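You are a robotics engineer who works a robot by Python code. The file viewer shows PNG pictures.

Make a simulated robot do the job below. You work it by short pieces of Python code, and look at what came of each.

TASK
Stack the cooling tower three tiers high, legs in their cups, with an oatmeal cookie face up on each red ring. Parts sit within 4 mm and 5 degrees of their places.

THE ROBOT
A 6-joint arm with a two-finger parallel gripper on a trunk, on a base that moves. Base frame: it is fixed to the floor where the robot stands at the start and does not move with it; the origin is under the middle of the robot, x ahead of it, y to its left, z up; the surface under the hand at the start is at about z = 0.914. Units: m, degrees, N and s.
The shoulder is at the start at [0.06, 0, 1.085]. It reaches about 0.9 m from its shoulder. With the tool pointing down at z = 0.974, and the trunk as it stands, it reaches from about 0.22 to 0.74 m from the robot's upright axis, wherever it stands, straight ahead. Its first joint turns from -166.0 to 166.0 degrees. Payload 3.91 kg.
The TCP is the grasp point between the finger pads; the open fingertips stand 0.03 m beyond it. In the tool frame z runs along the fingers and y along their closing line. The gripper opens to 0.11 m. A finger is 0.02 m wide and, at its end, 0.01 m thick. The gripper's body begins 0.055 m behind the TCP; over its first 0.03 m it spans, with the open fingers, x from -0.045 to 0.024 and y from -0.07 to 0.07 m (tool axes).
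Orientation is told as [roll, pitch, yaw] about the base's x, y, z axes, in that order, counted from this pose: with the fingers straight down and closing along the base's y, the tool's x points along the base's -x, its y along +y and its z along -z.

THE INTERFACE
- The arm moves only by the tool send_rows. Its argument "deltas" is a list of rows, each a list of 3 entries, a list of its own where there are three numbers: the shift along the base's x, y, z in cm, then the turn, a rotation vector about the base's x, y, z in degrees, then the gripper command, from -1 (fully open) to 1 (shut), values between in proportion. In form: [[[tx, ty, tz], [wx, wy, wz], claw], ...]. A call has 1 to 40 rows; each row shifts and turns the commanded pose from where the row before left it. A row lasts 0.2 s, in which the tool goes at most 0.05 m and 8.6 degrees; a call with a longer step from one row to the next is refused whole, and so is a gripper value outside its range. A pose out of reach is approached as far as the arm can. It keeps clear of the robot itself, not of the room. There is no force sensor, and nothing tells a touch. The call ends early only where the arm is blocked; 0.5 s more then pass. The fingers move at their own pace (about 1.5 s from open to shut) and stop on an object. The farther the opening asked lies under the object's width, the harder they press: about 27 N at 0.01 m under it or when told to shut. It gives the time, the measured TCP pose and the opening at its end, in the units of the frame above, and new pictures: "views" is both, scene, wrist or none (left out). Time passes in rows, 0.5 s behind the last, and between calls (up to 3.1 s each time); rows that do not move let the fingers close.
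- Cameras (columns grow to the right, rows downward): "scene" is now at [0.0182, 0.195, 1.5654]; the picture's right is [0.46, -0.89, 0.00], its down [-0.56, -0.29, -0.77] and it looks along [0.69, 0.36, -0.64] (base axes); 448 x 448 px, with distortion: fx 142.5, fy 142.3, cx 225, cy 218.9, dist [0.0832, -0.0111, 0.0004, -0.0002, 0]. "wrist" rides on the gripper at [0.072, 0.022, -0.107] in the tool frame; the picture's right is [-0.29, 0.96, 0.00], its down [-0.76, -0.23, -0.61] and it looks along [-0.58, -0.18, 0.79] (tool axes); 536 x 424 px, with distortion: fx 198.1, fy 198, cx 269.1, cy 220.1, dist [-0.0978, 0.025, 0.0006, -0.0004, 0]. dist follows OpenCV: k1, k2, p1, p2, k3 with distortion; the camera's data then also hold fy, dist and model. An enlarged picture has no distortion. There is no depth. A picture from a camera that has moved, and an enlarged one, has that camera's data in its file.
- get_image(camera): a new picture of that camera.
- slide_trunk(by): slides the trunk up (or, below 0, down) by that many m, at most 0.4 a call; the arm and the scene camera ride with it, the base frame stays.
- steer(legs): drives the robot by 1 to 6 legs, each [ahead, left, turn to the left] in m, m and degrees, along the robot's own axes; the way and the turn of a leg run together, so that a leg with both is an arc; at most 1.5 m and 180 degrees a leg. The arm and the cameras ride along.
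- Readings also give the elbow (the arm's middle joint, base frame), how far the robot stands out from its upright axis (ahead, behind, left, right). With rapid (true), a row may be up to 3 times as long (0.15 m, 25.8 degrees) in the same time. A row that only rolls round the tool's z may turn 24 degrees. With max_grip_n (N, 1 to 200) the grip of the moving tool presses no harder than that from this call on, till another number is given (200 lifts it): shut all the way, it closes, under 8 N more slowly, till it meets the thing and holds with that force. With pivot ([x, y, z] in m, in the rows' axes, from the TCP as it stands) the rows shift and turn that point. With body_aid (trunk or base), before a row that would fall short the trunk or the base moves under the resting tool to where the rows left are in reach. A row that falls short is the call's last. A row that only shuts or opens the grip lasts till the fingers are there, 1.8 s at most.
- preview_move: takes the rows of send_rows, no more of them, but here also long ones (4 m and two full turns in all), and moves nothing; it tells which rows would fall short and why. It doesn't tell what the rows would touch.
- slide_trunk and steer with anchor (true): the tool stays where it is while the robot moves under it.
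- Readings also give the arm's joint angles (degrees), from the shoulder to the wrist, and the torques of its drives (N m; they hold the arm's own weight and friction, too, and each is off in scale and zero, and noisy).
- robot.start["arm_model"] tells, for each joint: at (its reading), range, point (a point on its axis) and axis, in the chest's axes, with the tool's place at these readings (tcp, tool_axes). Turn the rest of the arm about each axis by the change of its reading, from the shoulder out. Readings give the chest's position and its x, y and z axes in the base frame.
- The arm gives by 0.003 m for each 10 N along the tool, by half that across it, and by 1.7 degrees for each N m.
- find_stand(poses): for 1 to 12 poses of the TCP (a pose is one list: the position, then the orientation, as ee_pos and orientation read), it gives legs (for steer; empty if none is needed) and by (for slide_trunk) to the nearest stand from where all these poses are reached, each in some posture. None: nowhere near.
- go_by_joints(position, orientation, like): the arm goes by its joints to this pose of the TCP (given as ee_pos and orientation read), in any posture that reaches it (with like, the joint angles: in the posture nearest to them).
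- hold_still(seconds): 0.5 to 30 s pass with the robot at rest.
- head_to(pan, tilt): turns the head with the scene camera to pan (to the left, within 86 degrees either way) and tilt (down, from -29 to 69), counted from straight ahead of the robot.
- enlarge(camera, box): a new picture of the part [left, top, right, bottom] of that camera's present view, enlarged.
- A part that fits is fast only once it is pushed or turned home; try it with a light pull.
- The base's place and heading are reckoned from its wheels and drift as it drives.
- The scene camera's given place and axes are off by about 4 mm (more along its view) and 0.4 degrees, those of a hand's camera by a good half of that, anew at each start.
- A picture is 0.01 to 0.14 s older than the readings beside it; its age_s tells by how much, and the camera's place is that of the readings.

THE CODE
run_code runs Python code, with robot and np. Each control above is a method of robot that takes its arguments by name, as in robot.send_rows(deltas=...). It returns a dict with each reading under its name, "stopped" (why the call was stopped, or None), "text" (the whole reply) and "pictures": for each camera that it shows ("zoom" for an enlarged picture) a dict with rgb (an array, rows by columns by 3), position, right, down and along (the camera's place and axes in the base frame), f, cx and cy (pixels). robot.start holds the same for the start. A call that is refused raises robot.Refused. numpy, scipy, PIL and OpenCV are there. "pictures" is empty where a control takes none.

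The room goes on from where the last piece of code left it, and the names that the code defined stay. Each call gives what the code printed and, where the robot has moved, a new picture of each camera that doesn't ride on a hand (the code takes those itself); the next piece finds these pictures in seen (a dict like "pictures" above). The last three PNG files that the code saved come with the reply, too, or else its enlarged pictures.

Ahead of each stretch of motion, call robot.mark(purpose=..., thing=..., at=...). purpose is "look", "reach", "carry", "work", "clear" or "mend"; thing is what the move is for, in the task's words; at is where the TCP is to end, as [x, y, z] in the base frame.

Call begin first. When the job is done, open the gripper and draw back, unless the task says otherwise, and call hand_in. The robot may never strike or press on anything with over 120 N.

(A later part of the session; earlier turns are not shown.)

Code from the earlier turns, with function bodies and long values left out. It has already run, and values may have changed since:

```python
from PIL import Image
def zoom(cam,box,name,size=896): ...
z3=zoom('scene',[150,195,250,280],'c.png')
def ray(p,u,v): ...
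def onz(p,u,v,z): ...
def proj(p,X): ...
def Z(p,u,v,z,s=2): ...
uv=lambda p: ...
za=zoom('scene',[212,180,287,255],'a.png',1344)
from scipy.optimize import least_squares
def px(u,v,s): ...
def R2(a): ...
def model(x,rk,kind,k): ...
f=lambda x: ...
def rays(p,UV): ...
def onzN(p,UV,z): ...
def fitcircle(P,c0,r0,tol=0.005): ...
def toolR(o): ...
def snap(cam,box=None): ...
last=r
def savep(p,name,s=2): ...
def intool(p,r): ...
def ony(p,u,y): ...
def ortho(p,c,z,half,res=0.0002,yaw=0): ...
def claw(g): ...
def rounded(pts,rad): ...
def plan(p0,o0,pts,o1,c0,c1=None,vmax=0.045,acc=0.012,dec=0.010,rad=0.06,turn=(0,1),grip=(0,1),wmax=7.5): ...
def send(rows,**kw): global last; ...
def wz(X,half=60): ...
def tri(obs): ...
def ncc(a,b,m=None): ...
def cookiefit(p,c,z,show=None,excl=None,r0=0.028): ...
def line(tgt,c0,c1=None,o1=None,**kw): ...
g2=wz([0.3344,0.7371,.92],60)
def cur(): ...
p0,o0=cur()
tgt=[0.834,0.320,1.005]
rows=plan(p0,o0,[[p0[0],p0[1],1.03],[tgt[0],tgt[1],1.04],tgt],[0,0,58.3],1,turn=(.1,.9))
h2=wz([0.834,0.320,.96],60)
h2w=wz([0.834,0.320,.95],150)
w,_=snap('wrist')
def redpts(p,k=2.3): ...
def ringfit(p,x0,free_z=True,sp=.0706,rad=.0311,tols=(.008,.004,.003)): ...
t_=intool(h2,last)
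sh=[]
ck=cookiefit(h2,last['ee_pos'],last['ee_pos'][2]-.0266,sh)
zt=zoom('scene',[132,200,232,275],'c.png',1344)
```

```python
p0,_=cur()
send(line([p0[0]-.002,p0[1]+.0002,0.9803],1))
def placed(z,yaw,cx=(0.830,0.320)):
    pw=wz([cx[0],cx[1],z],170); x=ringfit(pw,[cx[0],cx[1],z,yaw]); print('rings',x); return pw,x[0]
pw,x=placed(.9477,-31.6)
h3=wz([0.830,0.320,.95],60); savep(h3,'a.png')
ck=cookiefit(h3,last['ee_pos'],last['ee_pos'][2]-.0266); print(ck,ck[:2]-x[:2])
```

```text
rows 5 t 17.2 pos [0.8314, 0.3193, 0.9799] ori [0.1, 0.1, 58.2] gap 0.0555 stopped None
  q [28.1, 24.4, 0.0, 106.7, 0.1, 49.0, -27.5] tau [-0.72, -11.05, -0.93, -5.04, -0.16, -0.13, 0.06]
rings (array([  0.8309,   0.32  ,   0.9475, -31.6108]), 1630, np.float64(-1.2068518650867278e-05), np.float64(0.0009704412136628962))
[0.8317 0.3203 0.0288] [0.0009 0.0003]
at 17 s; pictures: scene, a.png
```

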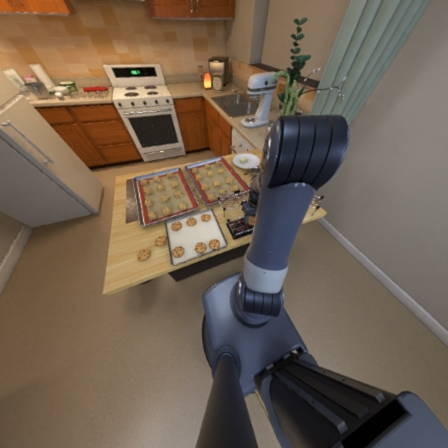

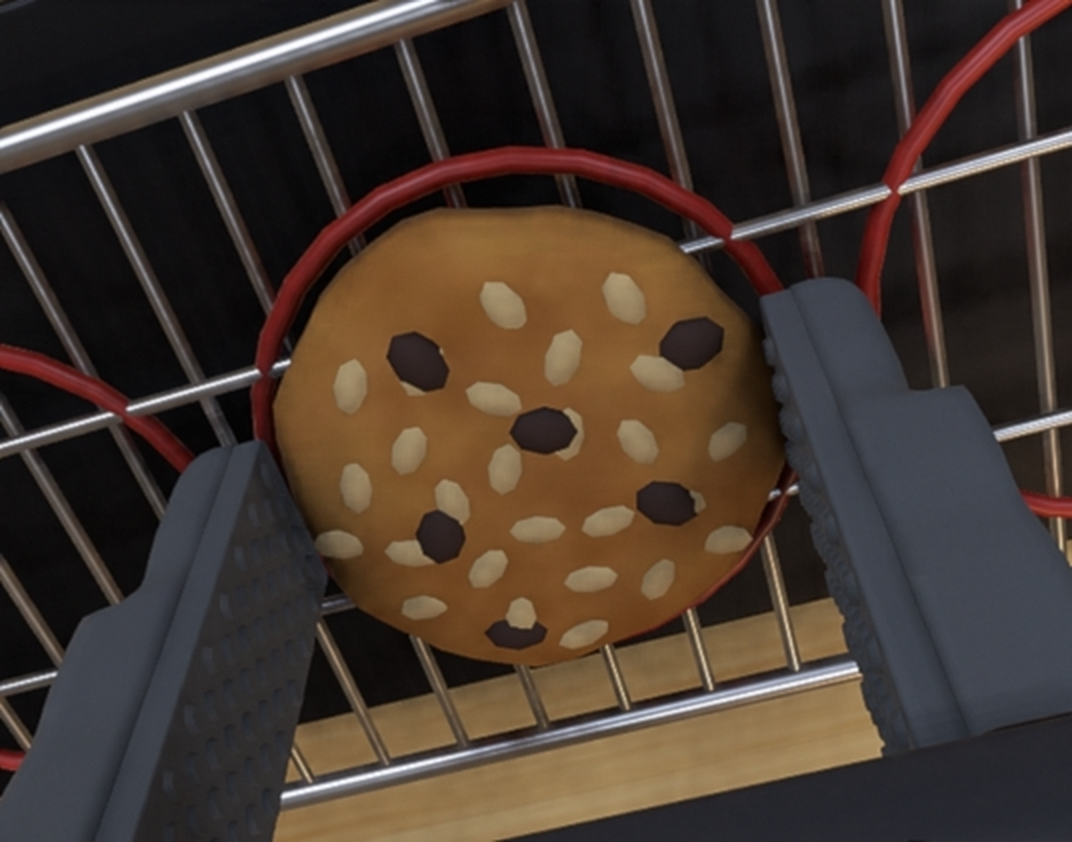

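```python
YAW=-31.6
Uu=R2(YAW)[:2,0]; Vv=R2(YAW)[:2,1]
OFF=np.array([-0.0085,-0.0005])   # wrist minus scene
cks={}
for k,q in {2:(157,903),3:(371,720),4:(581,520),5:(784,457),6:(980,401),7:(604,869),8:(909,812),9:(1099,768)}.items():
    z=.9195 if k<4 else .921
    c=Z(zt,*q,z,3); x=cookiefit(zt,c,z); cks[k]=x[:2]+OFF; print(k,x,cks[k],cks[k]@Uu,cks[k]@Vv)
im=ortho(zt,[.60,.52],.921,.2,.0004,YAW); Image.fromarray(im).save('a.png')
print(np.array([.6,.52])@Uu,np.array([.6,.52])@Vv)
# tray rim height from the two scene stands
im=ortho(z3,[.588,.52],.921,.2,.0004,YAW+1.3); Image.fromarray(im).save('b.png')
```

```text
2 [0.396  0.6236 0.0287] [0.3875 0.6231] 0.003504458525109113 0.7337663037766706
3 [0.4837 0.6229 0.0285] [0.4752 0.6224] 0.07862828150875312 0.7790672300562642
4 [0.5889 0.6289 0.0281] [0.5804 0.6284] 0.16508840724498902 0.8393037758271625
5 [0.6568 0.5866 0.028 ] [0.6483 0.5861] 0.24508552227229896 0.8388787235022636
6 [0.7253 0.5448 0.0279] [0.7168 0.5443] 0.3253636495531433 0.8391622830322286
7 [0.4958 0.5108 0.0277] [0.4873 0.5103] 0.14767068881780826 0.6899951485360468
8 [0.5727 0.4419 0.0277] [0.5642 0.4414] 0.24927267074145132 0.67155017170389
9 [0.627  0.4    0.0282] [0.6185 0.3995] 0.3173991611939133 0.6643630687077071
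0.2385634893813874 0.7572895493364322
at 17 s; pictures: a.png, b.png
```

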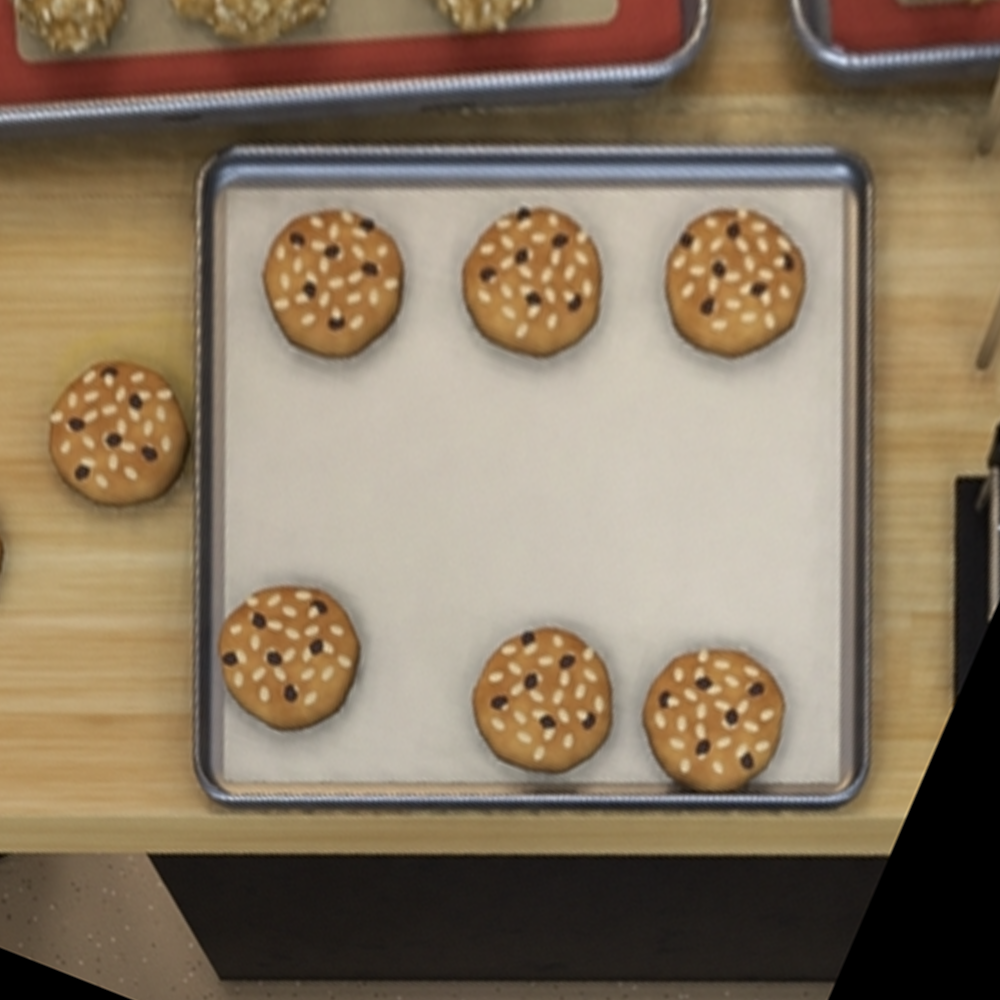

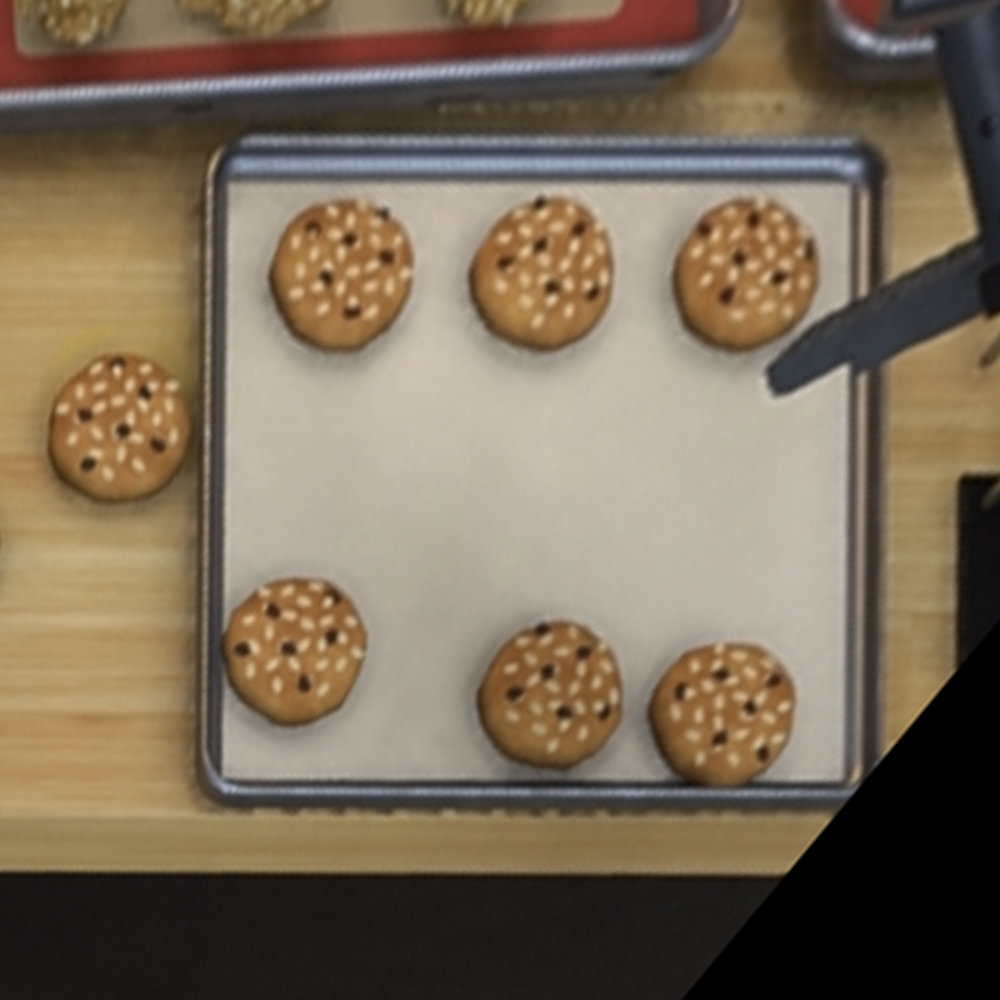

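```python
CMD=dict(p=np.array([0.8312,0.3199,0.9799]),yaw=58.25,c=1.0)
def go(pts,yaw=None,gap=None,send_kw={},**kw):
    yaw=CMD['yaw'] if yaw is None else yaw; c1=CMD['c'] if gap is None else claw(gap)
    rows=plan(CMD['p'],[0,0,CMD['yaw']],pts,[0,0,yaw],CMD['c'],c1,**kw)
    pv=robot.preview_move(deltas=rows)['text']
    assert pv.startswith('every row is in reach'),pv
    r=send(rows,**send_kw); CMD.update(p=np.array(pts[-1],float),yaw=yaw,c=c1)
    print('  meas-cmd mm',(np.array(r['ee_pos'])-CMD['p'])*1000, round(r['orientation'][2]-yaw,2)); return r
def slow(tgt,yaw=None,gap=None,**kw):
    k=dict(acc=.008,dec=.004,vmax=.03); k.update(kw); return go([tgt],yaw,gap,**k)
def grip(gap,**kw):
    c=1.0 if gap is None else claw(gap); CMD['c']=c
    return send([[[0,0,0],[0,0,0],c]],**kw)
def fly(tgt,yaw,gap=None,h0=1.03,h1=None,**kw):
    p=CMD['p']; h1=h0 if h1 is None else h1
    k=dict(turn=(.1,.9),grip=(.15,.7)); k.update(kw)
    return go([[p[0],p[1],h0],[tgt[0],tgt[1],h1],list(tgt)],yaw,gap,**k)
robot.mark(purpose='clear',thing='oatmeal cookie',at=list(CMD['p']))
grip(.068)
pw,x=placed(.9477,-31.6)
h3=wz([0.830,0.320,.95],60); savep(h3,'a.png')
ck=cookiefit(h3,x[:2],x[2]+.0055); print('cookie-ring',ck,ck[:2]-x[:2])
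assert np.linalg.norm(ck[:2]-x[:2])<.003
robot.mark(purpose='reach',thing='oatmeal cookie',at=[0.3877,0.6240,0.9466])
fly([0.3877,0.6240,0.972],118.4,.074,h0=1.04,h1=1.02)
h=wz([0.3877,0.624,.92],60); savep(h,'b.png'); sh=[]; print(cookiefit(h,[0.3877,0.624],.920,sh))
h_=wz([0.476,0.623,.92],70); print(cookiefit(h_,[0.476,0.623],.920,sh)); Image.fromarray(np.hstack(sh)).save('c.png')
```

```text
rows 1 t 17.8 pos [0.8323, 0.3191, 0.9796] ori [0.0, 0.2, 58.2] gap 0.068 stopped None
  q [28.0, 24.5, 0.0, 106.6, 0.0, 49.0, -27.3] tau [0.17, -11.69, -1.08, -4.78, -0.07, -0.07, 0.03]
rings (array([  0.8294,   0.3191,   0.9462, -31.6493]), 1561, np.float64(-1.946552710977637e-05), np.float64(0.0009447509338383871))
cookie-ring [0.8304 0.3198 0.0289] [0.001  0.0007]
rows 18 t 22.3 pos [0.3884, 0.6239, 0.9708] ori [0.1, 0.0, 118.5] gap 0.0742 stopped None
  q [-46.6, 43.2, 0.0, 76.9, 0.1, 59.8, -13.0] tau [0.1, -18.6, -1.16, -5.36, -0.09, -0.11, 0.04]
  meas-cmd mm [ 0.7 -0.1 -1.2] 0.1
[0.3874 0.6247 0.0281]
[0.4753 0.6239 0.0284]
at 22 s; pictures: scene, a.png, b.png, c.png
```

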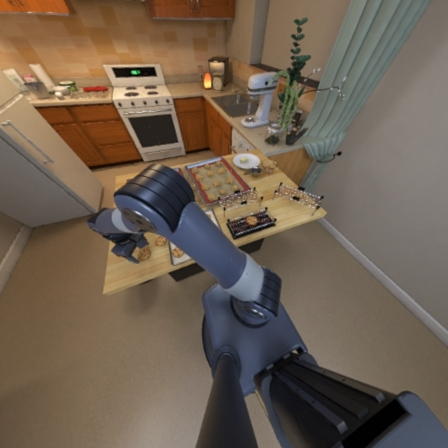

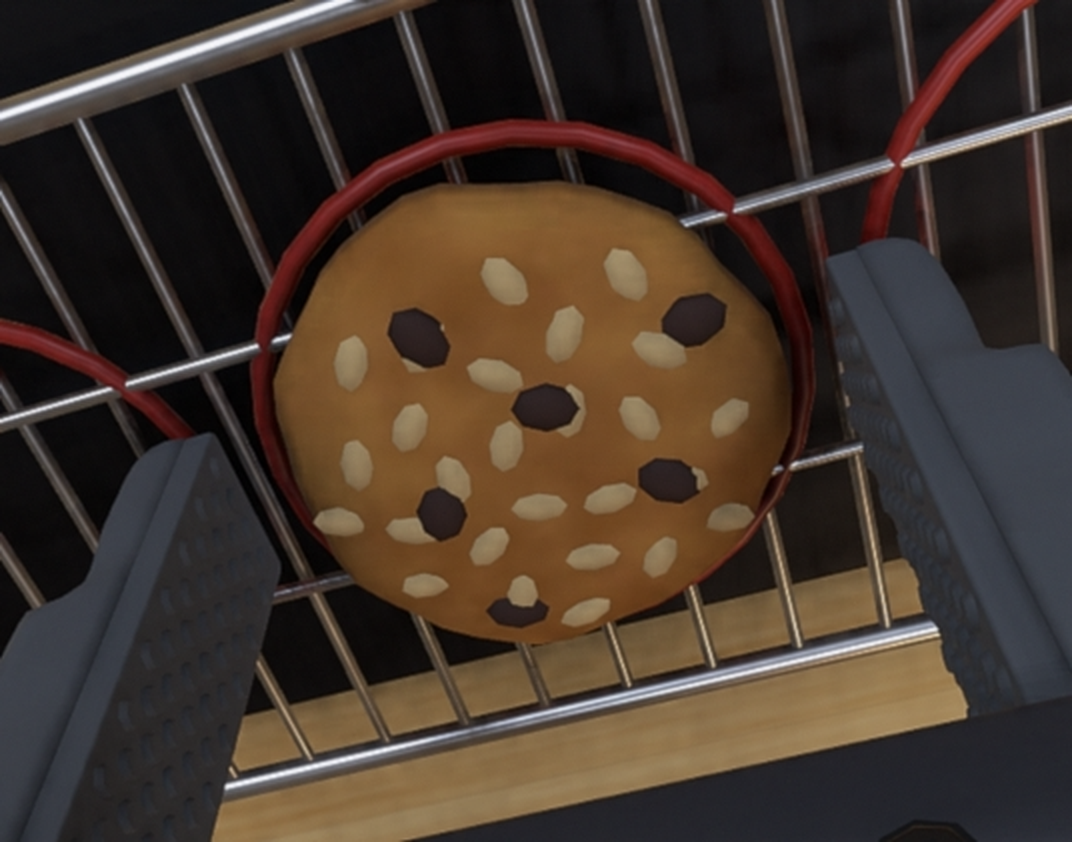

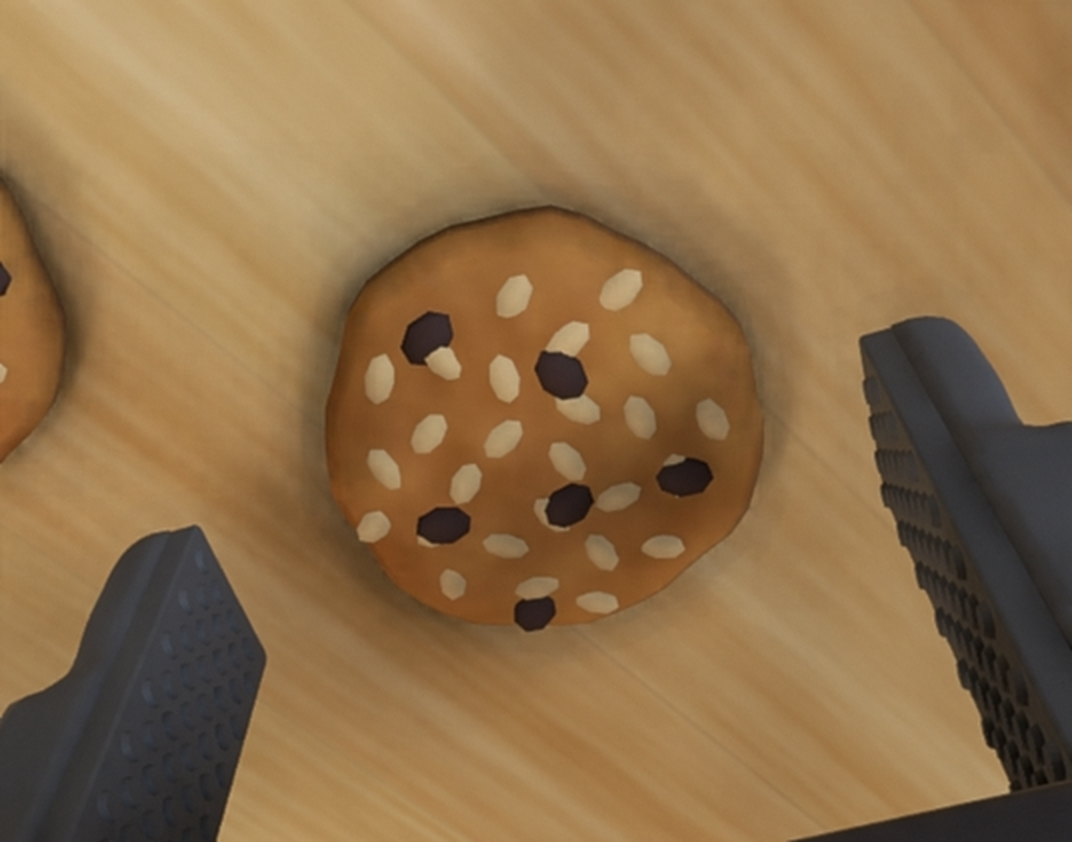

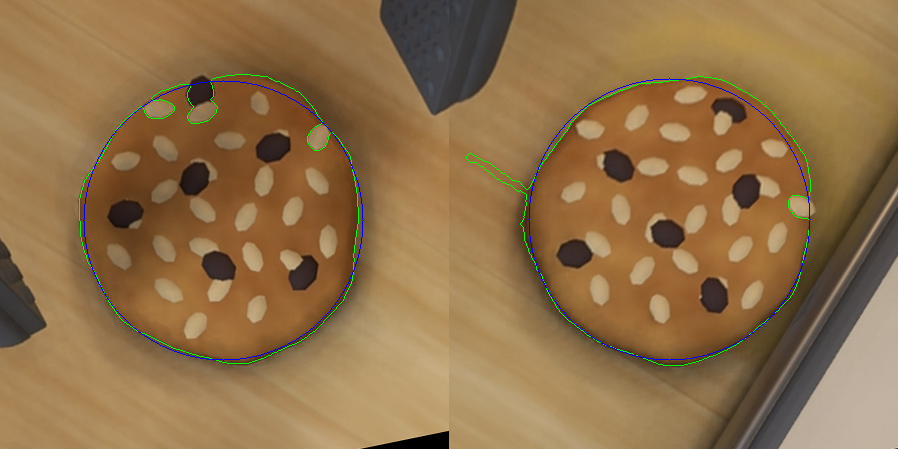

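```python
T0=np.array([0.8301,0.3197,0.9471,-31.6])
def ringc(T,i): return T[:2]+i*.0706*R2(T[3])[:2,0]
def pick(c,z,gap=None):
    slow([c[0],c[1],z],gap=gap)
    grip(None,max_grip_n=9)
    assert .050<last['finger_gap']<.060, 'grip'
def hovercheck(T,i,dz=.0266,save=True):
    c=ringc(T,i); pw=wz([c[0],c[1],T[2]],170)
    xf=ringfit(pw,T); x=ringfit(pw,T,False); print('rings free',xf[0],xf[1:],'\n fixed z',x[0])
    h=wz([c[0],c[1],T[2]+.008],65); sh=[]
    e=np.array(last['ee_pos']); ck=cookiefit(h,e,e[2]-dz,sh); rc=ringc(xf[0],i)
    print('cookie',ck,'in hand',ck[:2]-e[:2],'ring',rc,'shift',rc-ck[:2],'shift(fixed z)',ringc(x[0],i)-ck[:2])
    if save: savep(h,'a.png'); savep(pw,'b.png'); Image.fromarray(sh[0]).save('c.png')
    return rc-ck[:2],xf[0]
pick([0.3874,0.6247],0.9466)
c=ringc(T0,1)
robot.mark(purpose='carry',thing='oatmeal cookie',at=[c[0],c[1],0.980])
fly([c[0],c[1],0.995],118.4,h0=1.03,h1=1.04)
d,x=hovercheck(T0,1)
```

```text
rows 5 t 23.6 pos [0.3893, 0.6256, 0.9467] ori [0.1, 0.0, 118.4] gap 0.0742 stopped None
  q [-46.6, 45.7, 0.0, 77.3, 0.1, 56.9, -13.0] tau [-0.34, -18.35, -0.96, -5.37, -0.15, -0.1, -0.01]
  meas-cmd mm [1.9 0.9 0.1] 0.0
rows 1 t 25.5 pos [0.3896, 0.6252, 0.9466] ori [0.1, 0.1, 118.5] gap 0.0547 stopped None
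  q [-46.6, 45.7, 0.0, 77.3, 0.1, 57.0, -13.0] tau [0.07, -18.4, -1.13, -5.51, -0.18, -0.01, 0.11]
rows 20 t 30.6 pos [0.8906, 0.2825, 0.9952] ori [0.1, 0.1, 118.5] gap 0.0548 stopped None
  q [37.3, 27.2, 0.0, 98.9, -0.1, 53.9, -96.8] tau [-0.03, -13.08, -0.83, -5.37, -0.22, -0.12, 0.11]
  meas-cmd mm [ 0.3681 -0.2066  0.2   ] 0.1
rings free [  0.8299   0.3197   0.9481 -31.6339] (250, np.float64(1.9212747783483448e-06), np.float64(0.0006297841296151579)) 
 fixed z [  0.8298   0.3199   0.9471 -31.6064]
cookie [0.8905 0.2814 0.0285] in hand [-0.0001 -0.0011] ring [0.89   0.2827] shift [-0.0005  0.0013] shift(fixed z) [-0.0006  0.0015]
at 31 s; pictures: scene, a.png, b.png, c.png
```

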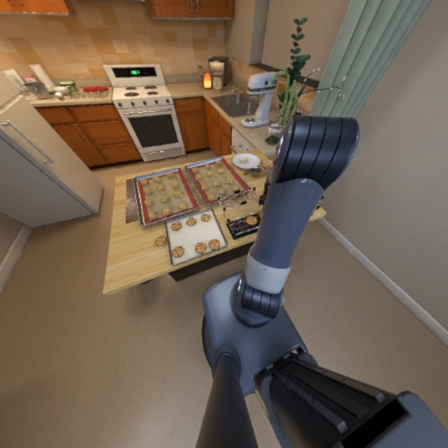

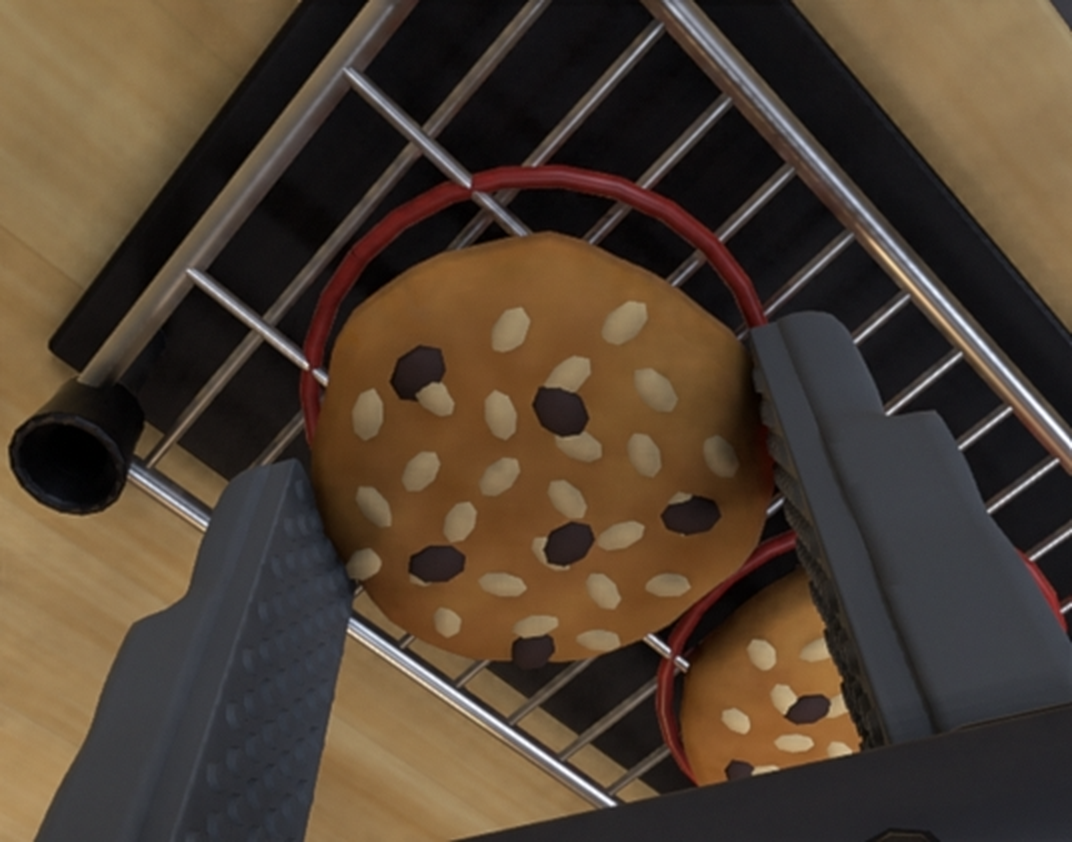

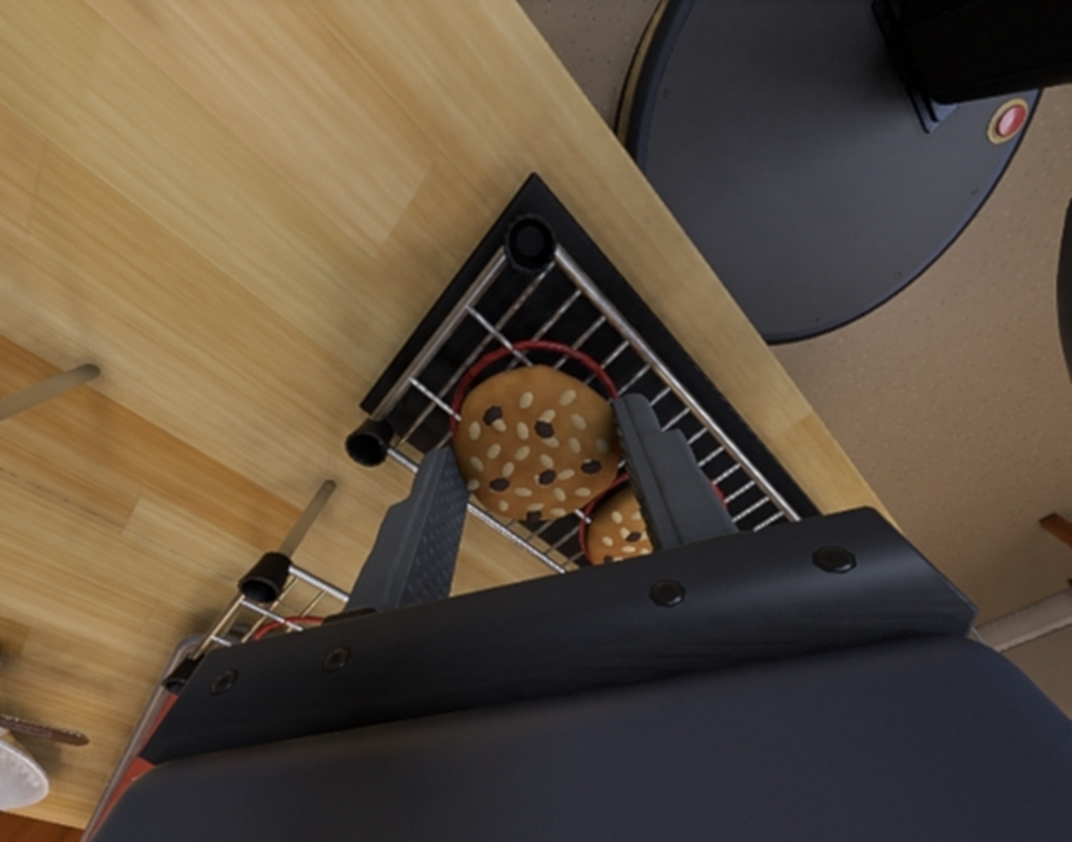

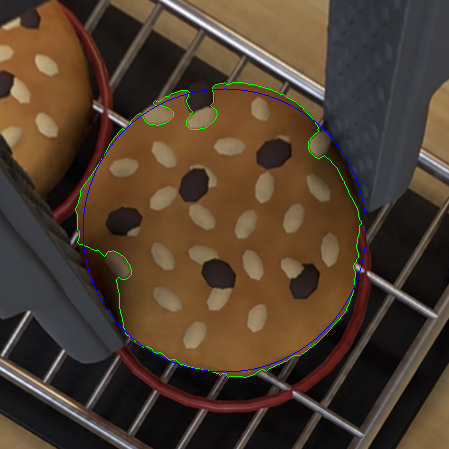

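```python
def restcheck(T,i,name='a.png'):
    c=ringc(T,i); pw=wz([c[0],c[1],T[2]],100); x=ringfit(pw,T,False)[0]
    h=wz([c[0],c[1],T[2]+.004],60); savep(h,name); ck=cookiefit(h,c,T[2]+.0058); e=ck[:2]-ringc(x,i)
    print('cookie',ck,'off ring (mm)',e*1000); return e
def place(T,i,d,z,gap=.068):
    slow([CMD['p'][0]+d[0],CMD['p'][1]+d[1],z])
    e=restcheck(T,i); assert np.linalg.norm(e)<.0025,'off before release'
    robot.mark(purpose='clear',thing='oatmeal cookie',at=list(CMD['p']))
    grip(gap); e=restcheck(T,i); assert np.linalg.norm(e)<.003,'off after release'
def toward(c,zpick,yaw,gap,zc,**kw):
    robot.mark(purpose='reach',thing='oatmeal cookie',at=[c[0],c[1],zpick])
    fly([c[0],c[1],zpick+.025],yaw,gap,**kw)
    h=wz([c[0],c[1],zc],75); savep(h,'b.png'); sh=[]; x=cookiefit(h,c,zc,sh); Image.fromarray(sh[0]).save('c.png')
    print('cookie',x,'from TCP',x[:2]-last['ee_pos'][:2]); return x,h
place(T0,1,[-.0005,.0012],0.9798)
ck,h=toward([0.4755,0.6238],0.9466,148.4,.074,.920,h0=1.04,h1=1.02)
```

```text
rows 4 t 31.6 pos [0.89, 0.2841, 0.9804] ori [0.1, 0.1, 118.5] gap 0.0548 stopped None
  q [37.0, 28.9, 0.0, 99.6, -0.1, 51.5, -96.5] tau [0.58, -11.54, -1.07, -4.69, -0.22, -0.23, 0.03]
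  meas-cmd mm [0.2681 0.1934 0.6   ] 0.1
cookie [0.8907 0.2838 0.0286] off ring (mm) [0.3621 0.9427]
rows 1 t 32.5 pos [0.8894, 0.2843, 0.9799] ori [0.1, 0.1, 118.5] gap 0.0677 stopped None
  q [37.0, 29.0, 0.0, 99.7, -0.1, 51.4, -96.5] tau [0.05, -13.65, -0.99, -4.82, -0.19, -0.11, 0.07]
cookie [0.8902 0.2836 0.0286] off ring (mm) [0.3013 0.9975]
rows 18 t 37.2 pos [0.4766, 0.6221, 0.9728] ori [0.3, 0.0, 148.4] gap 0.0734 stopped None
  q [-36.6, 41.1, 0.0, 80.4, 0.4, 58.6, -53.1] tau [-0.52, -17.98, -0.77, -5.42, -0.14, -0.12, 0.07]
  meas-cmd mm [ 1.1 -1.7  1.2] 0.0
cookie [0.4768 0.624  0.0279] from TCP [0.0002 0.0019]
at 37 s; pictures: scene, a.png, b.png, c.png
```

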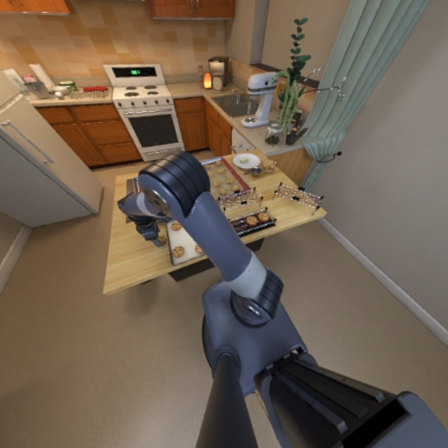

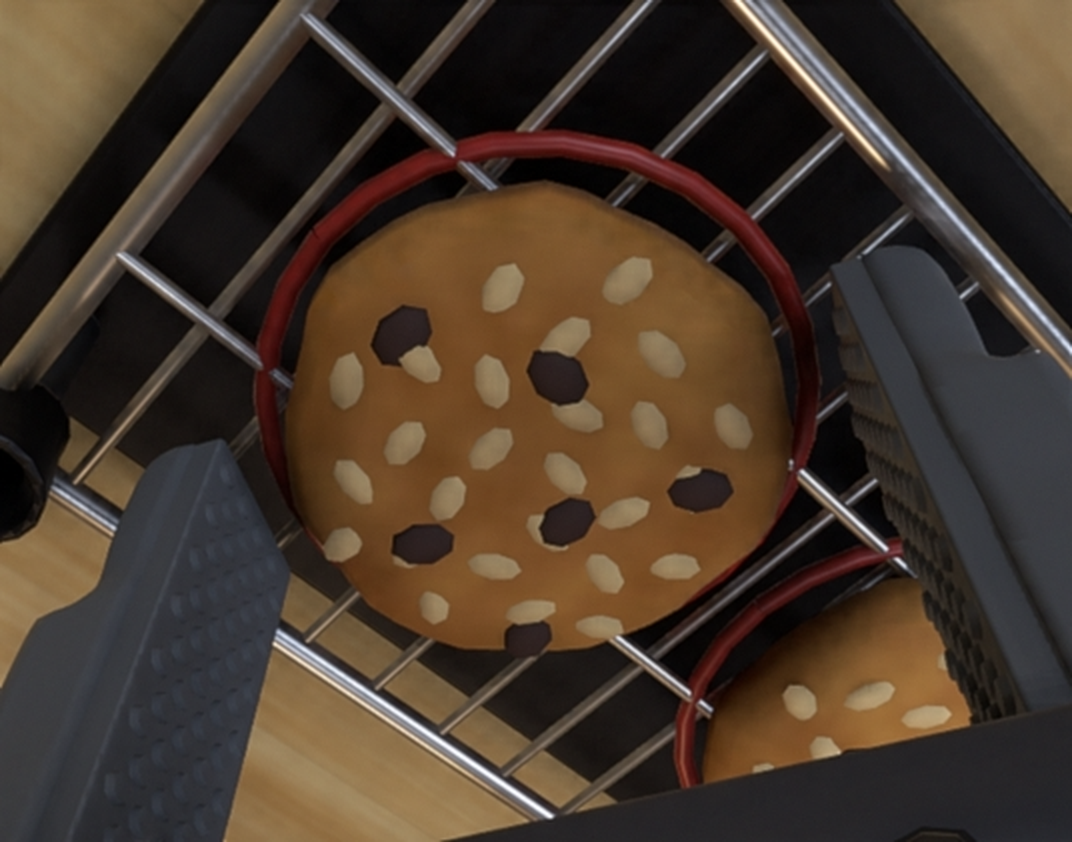

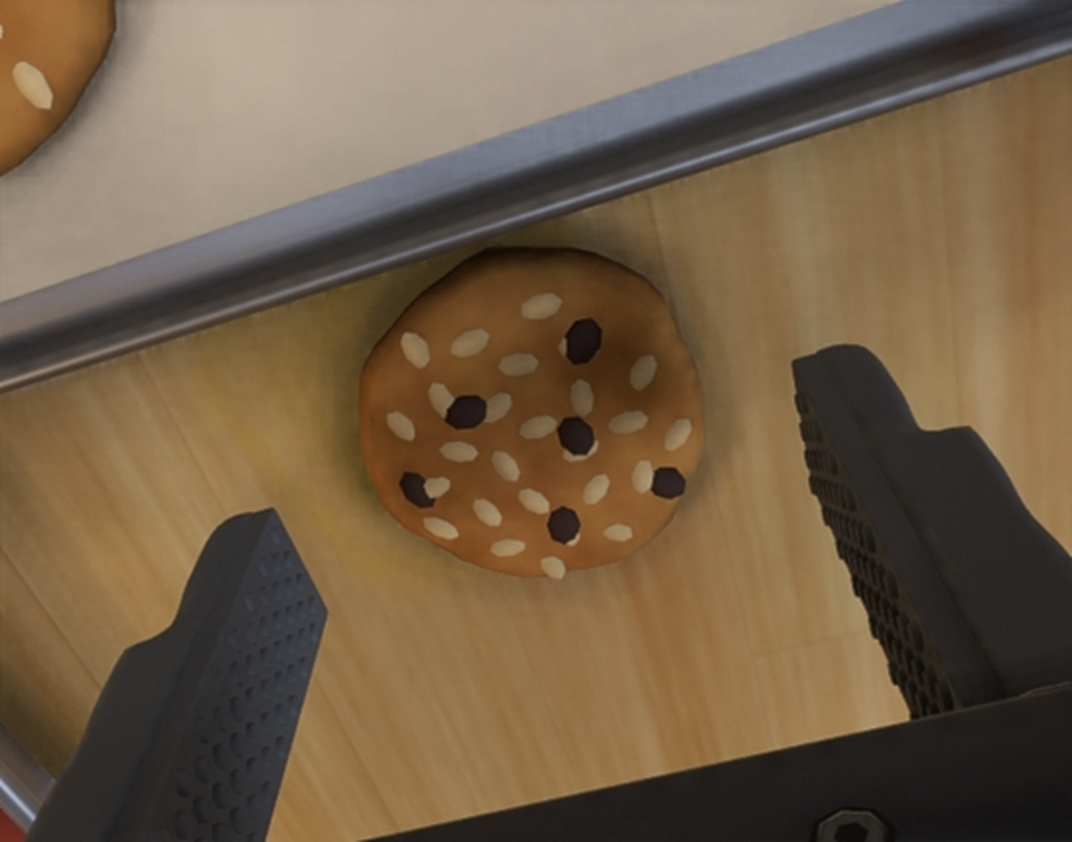

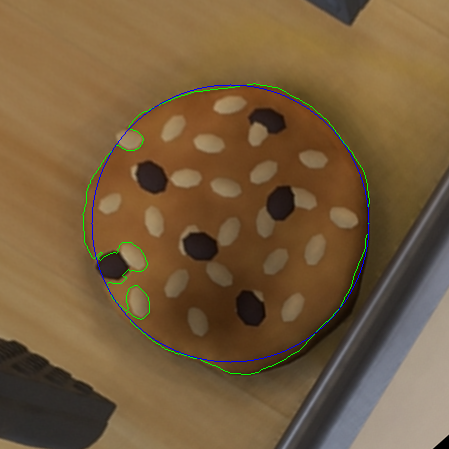

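```python
pick([0.4757,0.6243],0.9464)
c=ringc(T0,-1)
robot.mark(purpose='carry',thing='oatmeal cookie',at=[c[0],c[1],0.980])
fly([c[0],c[1],0.995],148.4,h0=1.02,h1=1.03)
d,x=hovercheck(T0,-1)
```

```text
rows 5 t 38.6 pos [0.4762, 0.6222, 0.9469] ori [0.3, 0.0, 148.4] gap 0.0734 stopped None
  q [-36.6, 43.5, 0.0, 81.5, 0.4, 55.2, -53.1] tau [-0.01, -17.66, -0.57, -5.71, -0.1, 0.07, 0.05]
  meas-cmd mm [ 0.5 -2.1  0.5] 0.0
rows 1 t 40.3 pos [0.4766, 0.6225, 0.9474] ori [0.2, 0.1, 148.4] gap 0.0542 stopped None
  q [-36.7, 43.4, 0.0, 81.4, -0.1, 55.2, -52.8] tau [-0.41, -17.35, -0.91, -5.65, -0.2, 0.02, 0.15]
rows 15 t 44.3 pos [0.7696, 0.3554, 0.9961] ori [0.1, 0.1, 148.4] gap 0.0542 stopped None
  q [17.3, 18.8, 0.0, 111.0, -0.1, 50.2, -106.7] tau [-0.25, -9.79, -1.06, -5.3, -0.16, -0.05, 0.13]
  meas-cmd mm [-0.3681 -1.2934  1.1   ] 0.0
rings free [  0.8319   0.3205   0.9477 -31.5282] (1371, np.float64(0.000197755893713606), np.float64(0.0006373350362780153)) 
 fixed z [  0.8319   0.3205   0.9471 -31.5182]
cookie [0.7704 0.3544 0.0284] in hand [ 0.0008 -0.001 ] ring [0.7717 0.3574] shift [0.0013 0.003 ] shift(fixed z) [0.0014 0.003 ]
at 44 s; pictures: scene, a.png, b.png, c.png
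```

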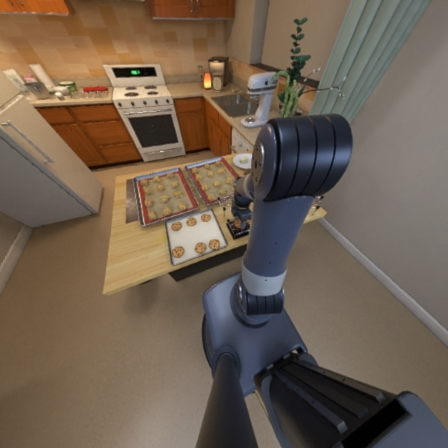

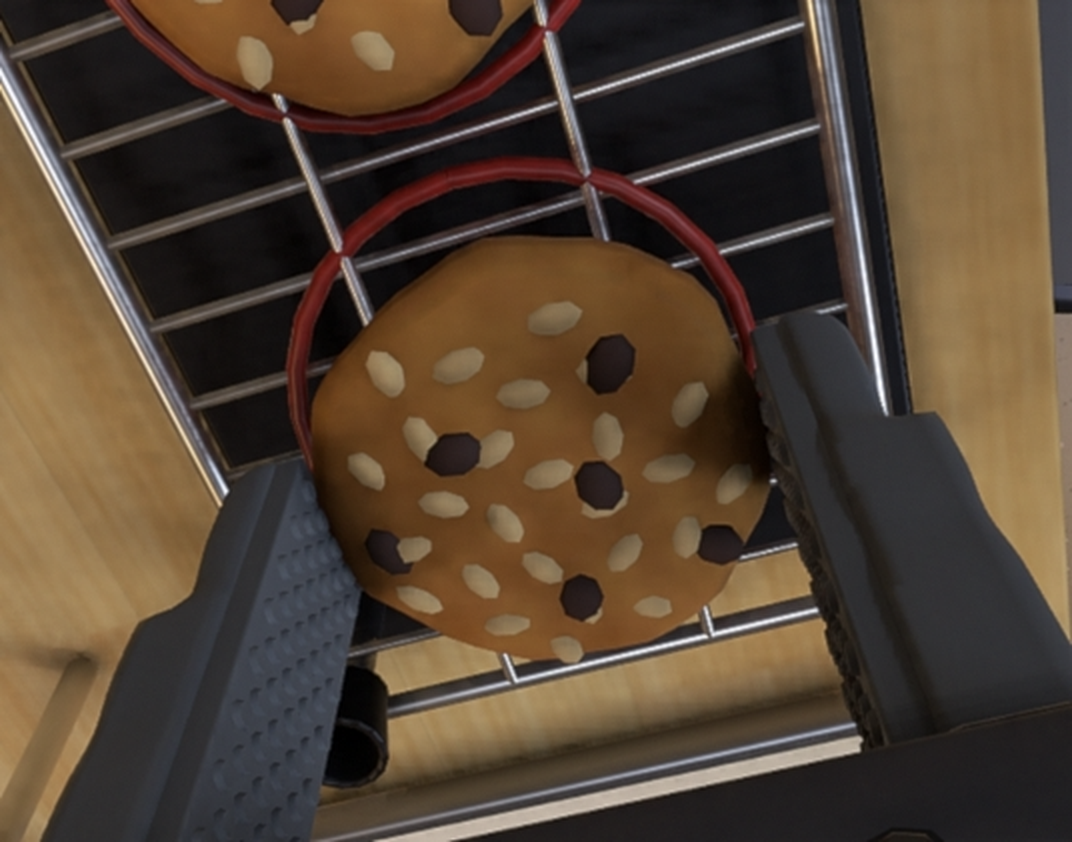

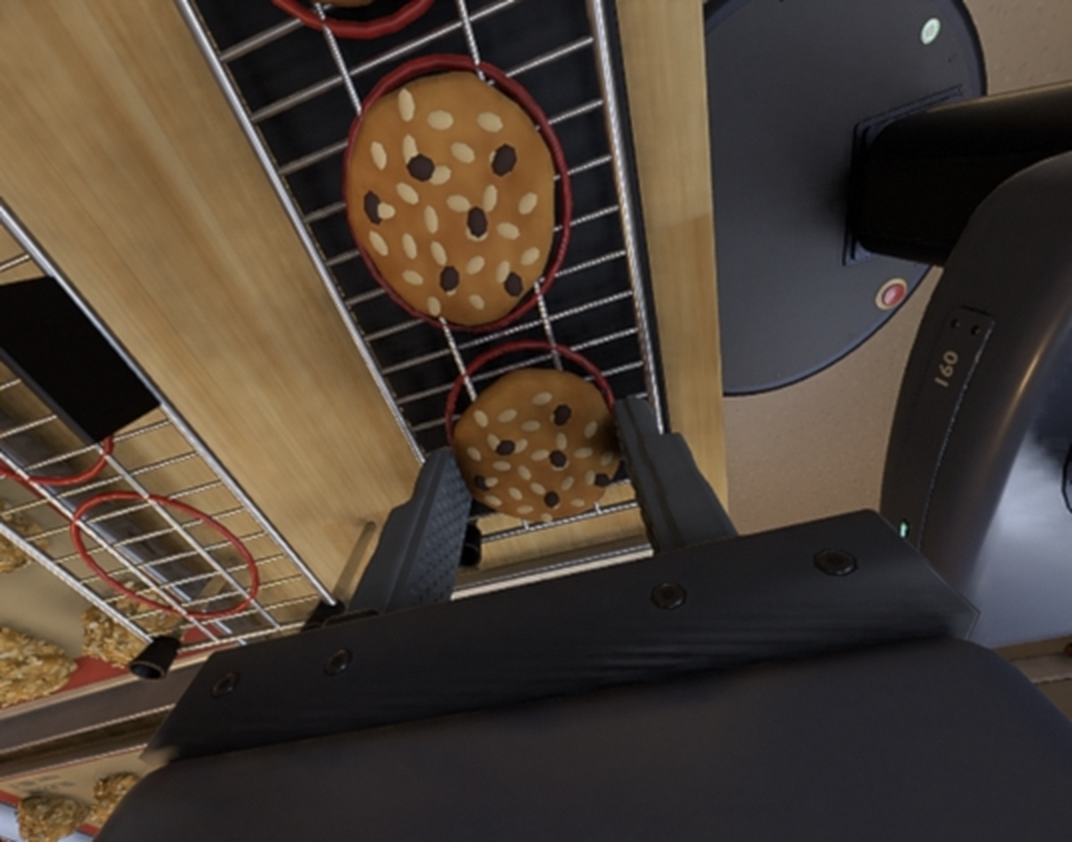

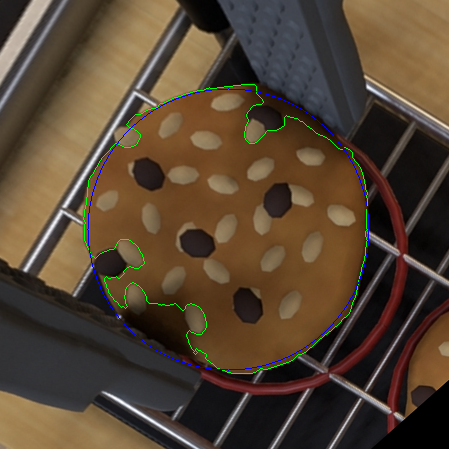

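```python
place(T0,-1,[.001,.0025],0.9797,gap=.064)
w,_=snap('wrist'); savep(w,'b.png')
r1=wz([0.90,0.445,.975],150); savep(r1,'c.png')
print(ringfit(r1,[0.908,0.444,.9745,-31.7]))
```

```text
rows 4 t 45.4 pos [0.7712, 0.3579, 0.981] ori [0.2, 0.1, 148.4] gap 0.0542 stopped None
  q [17.1, 21.3, 0.0, 111.2, -0.1, 47.6, -106.5] tau [-0.08, -9.71, -1.18, -4.74, -0.13, -0.24, 0.03]
  meas-cmd mm [ 0.2319 -1.2934  1.3   ] 0.0
cookie [0.7719 0.3563 0.0284] off ring (mm) [-0.0568  0.5491]
rows 1 t 46.0 pos [0.7715, 0.3574, 0.9787] ori [0.3, 0.1, 148.4] gap 0.0642 stopped None
  q [17.0, 21.5, 0.0, 111.2, -0.2, 47.4, -106.4] tau [0.03, -11.36, -0.95, -4.47, -0.11, -0.12, 0.06]
cookie [0.7693 0.3568 0.0285] off ring (mm) [-0.1528  0.7367]
(array([  0.9068,   0.4434,   0.9753, -31.5393]), 931, np.float64(5.139333611916731e-05), np.float64(0.0007361336857009009))
at 46 s; pictures: scene, a.png, b.png, c.png
```

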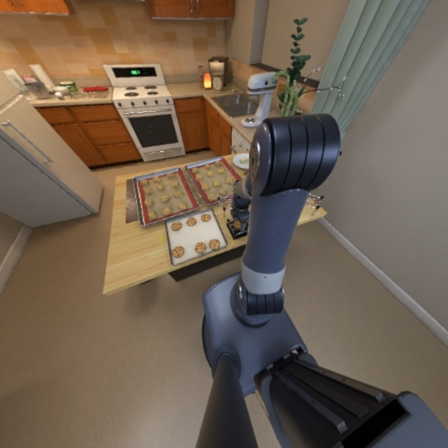

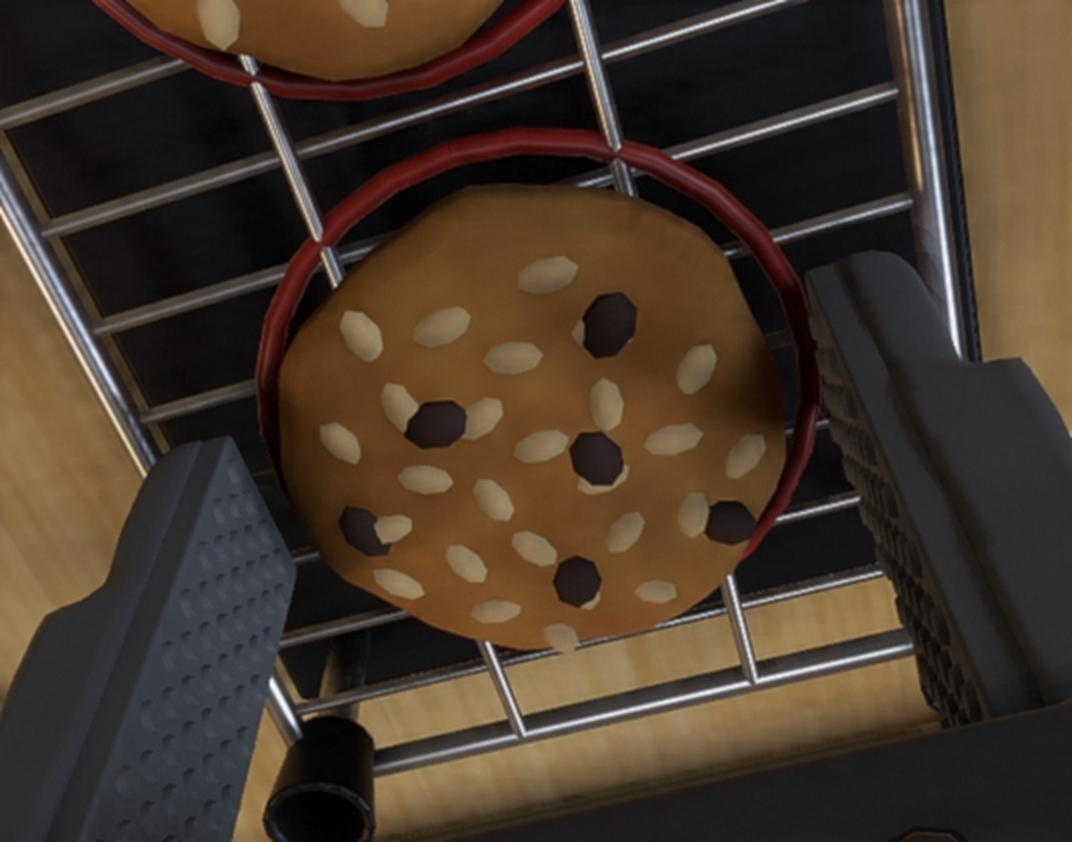

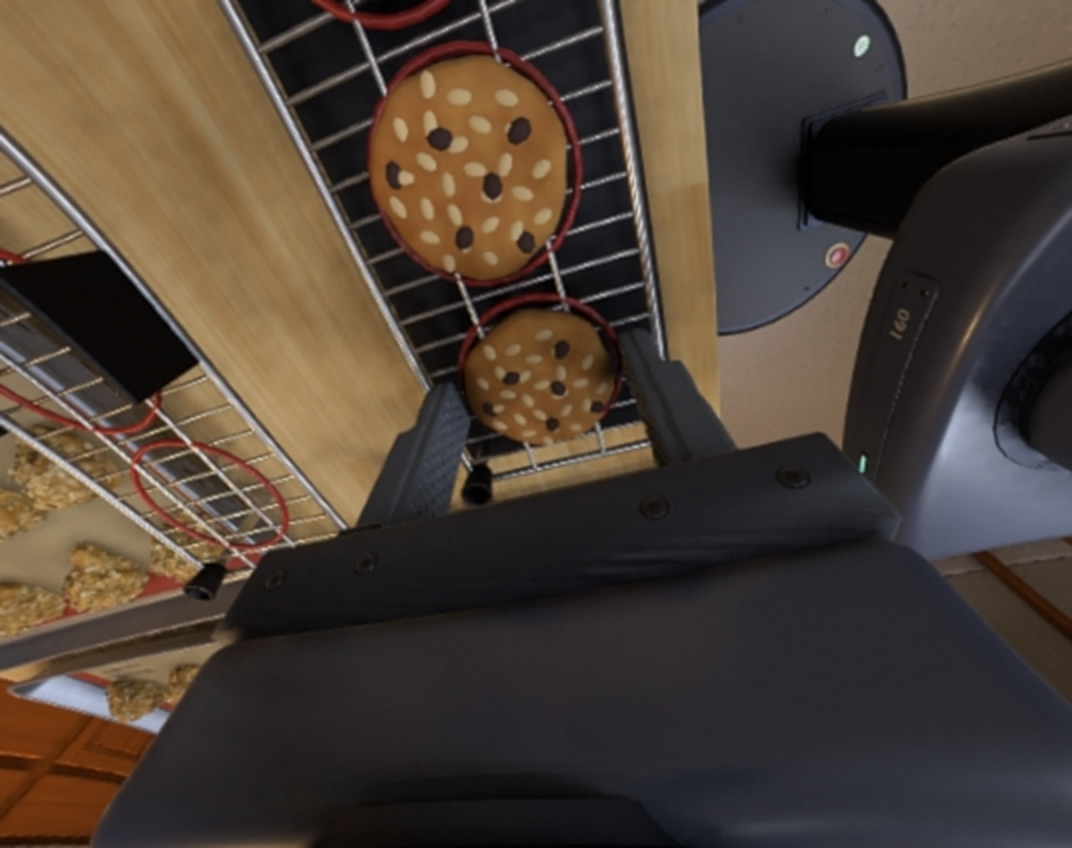

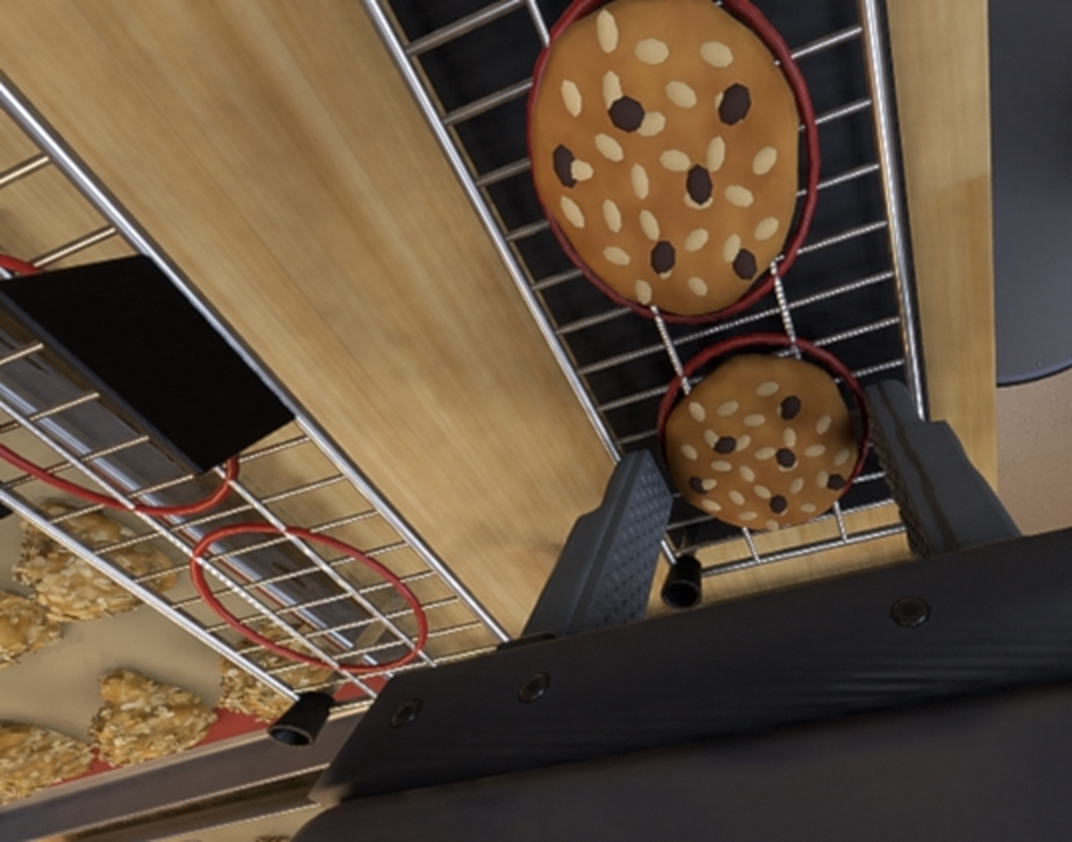

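```python
robot.mark(purpose='reach',thing='second tier of the cooling tower',at=[0.9075,0.4437,1.010])
fly([0.9075,0.4440,1.046],148.4,.11,h0=1.07,h1=1.075,grip=(.15,.75),vmax=.04)
w,_=snap('wrist'); savep(w,'a.png')
r1=wz([0.93,0.43,.975],150); savep(r1,'b.png')
x=ringfit(r1,[0.9075,0.4437,.9748,-31.6]); print(x)
zs=zoom('scene',[212,180,287,255],'c.png',1344)
```

```text
rows 10 t 48.5 pos [0.9091, 0.445, 1.0456] ori [0.3, 0.0, 148.4] gap 0.1101 stopped None
  q [20.3, 35.8, 0.0, 74.8, -0.2, 69.6, -109.7] tau [-0.25, -17.45, -1.21, -5.89, -0.22, -0.15, 0.05]
  meas-cmd mm [ 1.6  1.  -0.4] 0.0
(array([  0.9069,   0.4432,   0.9753, -31.6249]), 1065, np.float64(-1.2870408490230267e-05), np.float64(0.0004595009136298028))
at 48 s; pictures: scene, a.png, b.png, c.png
```

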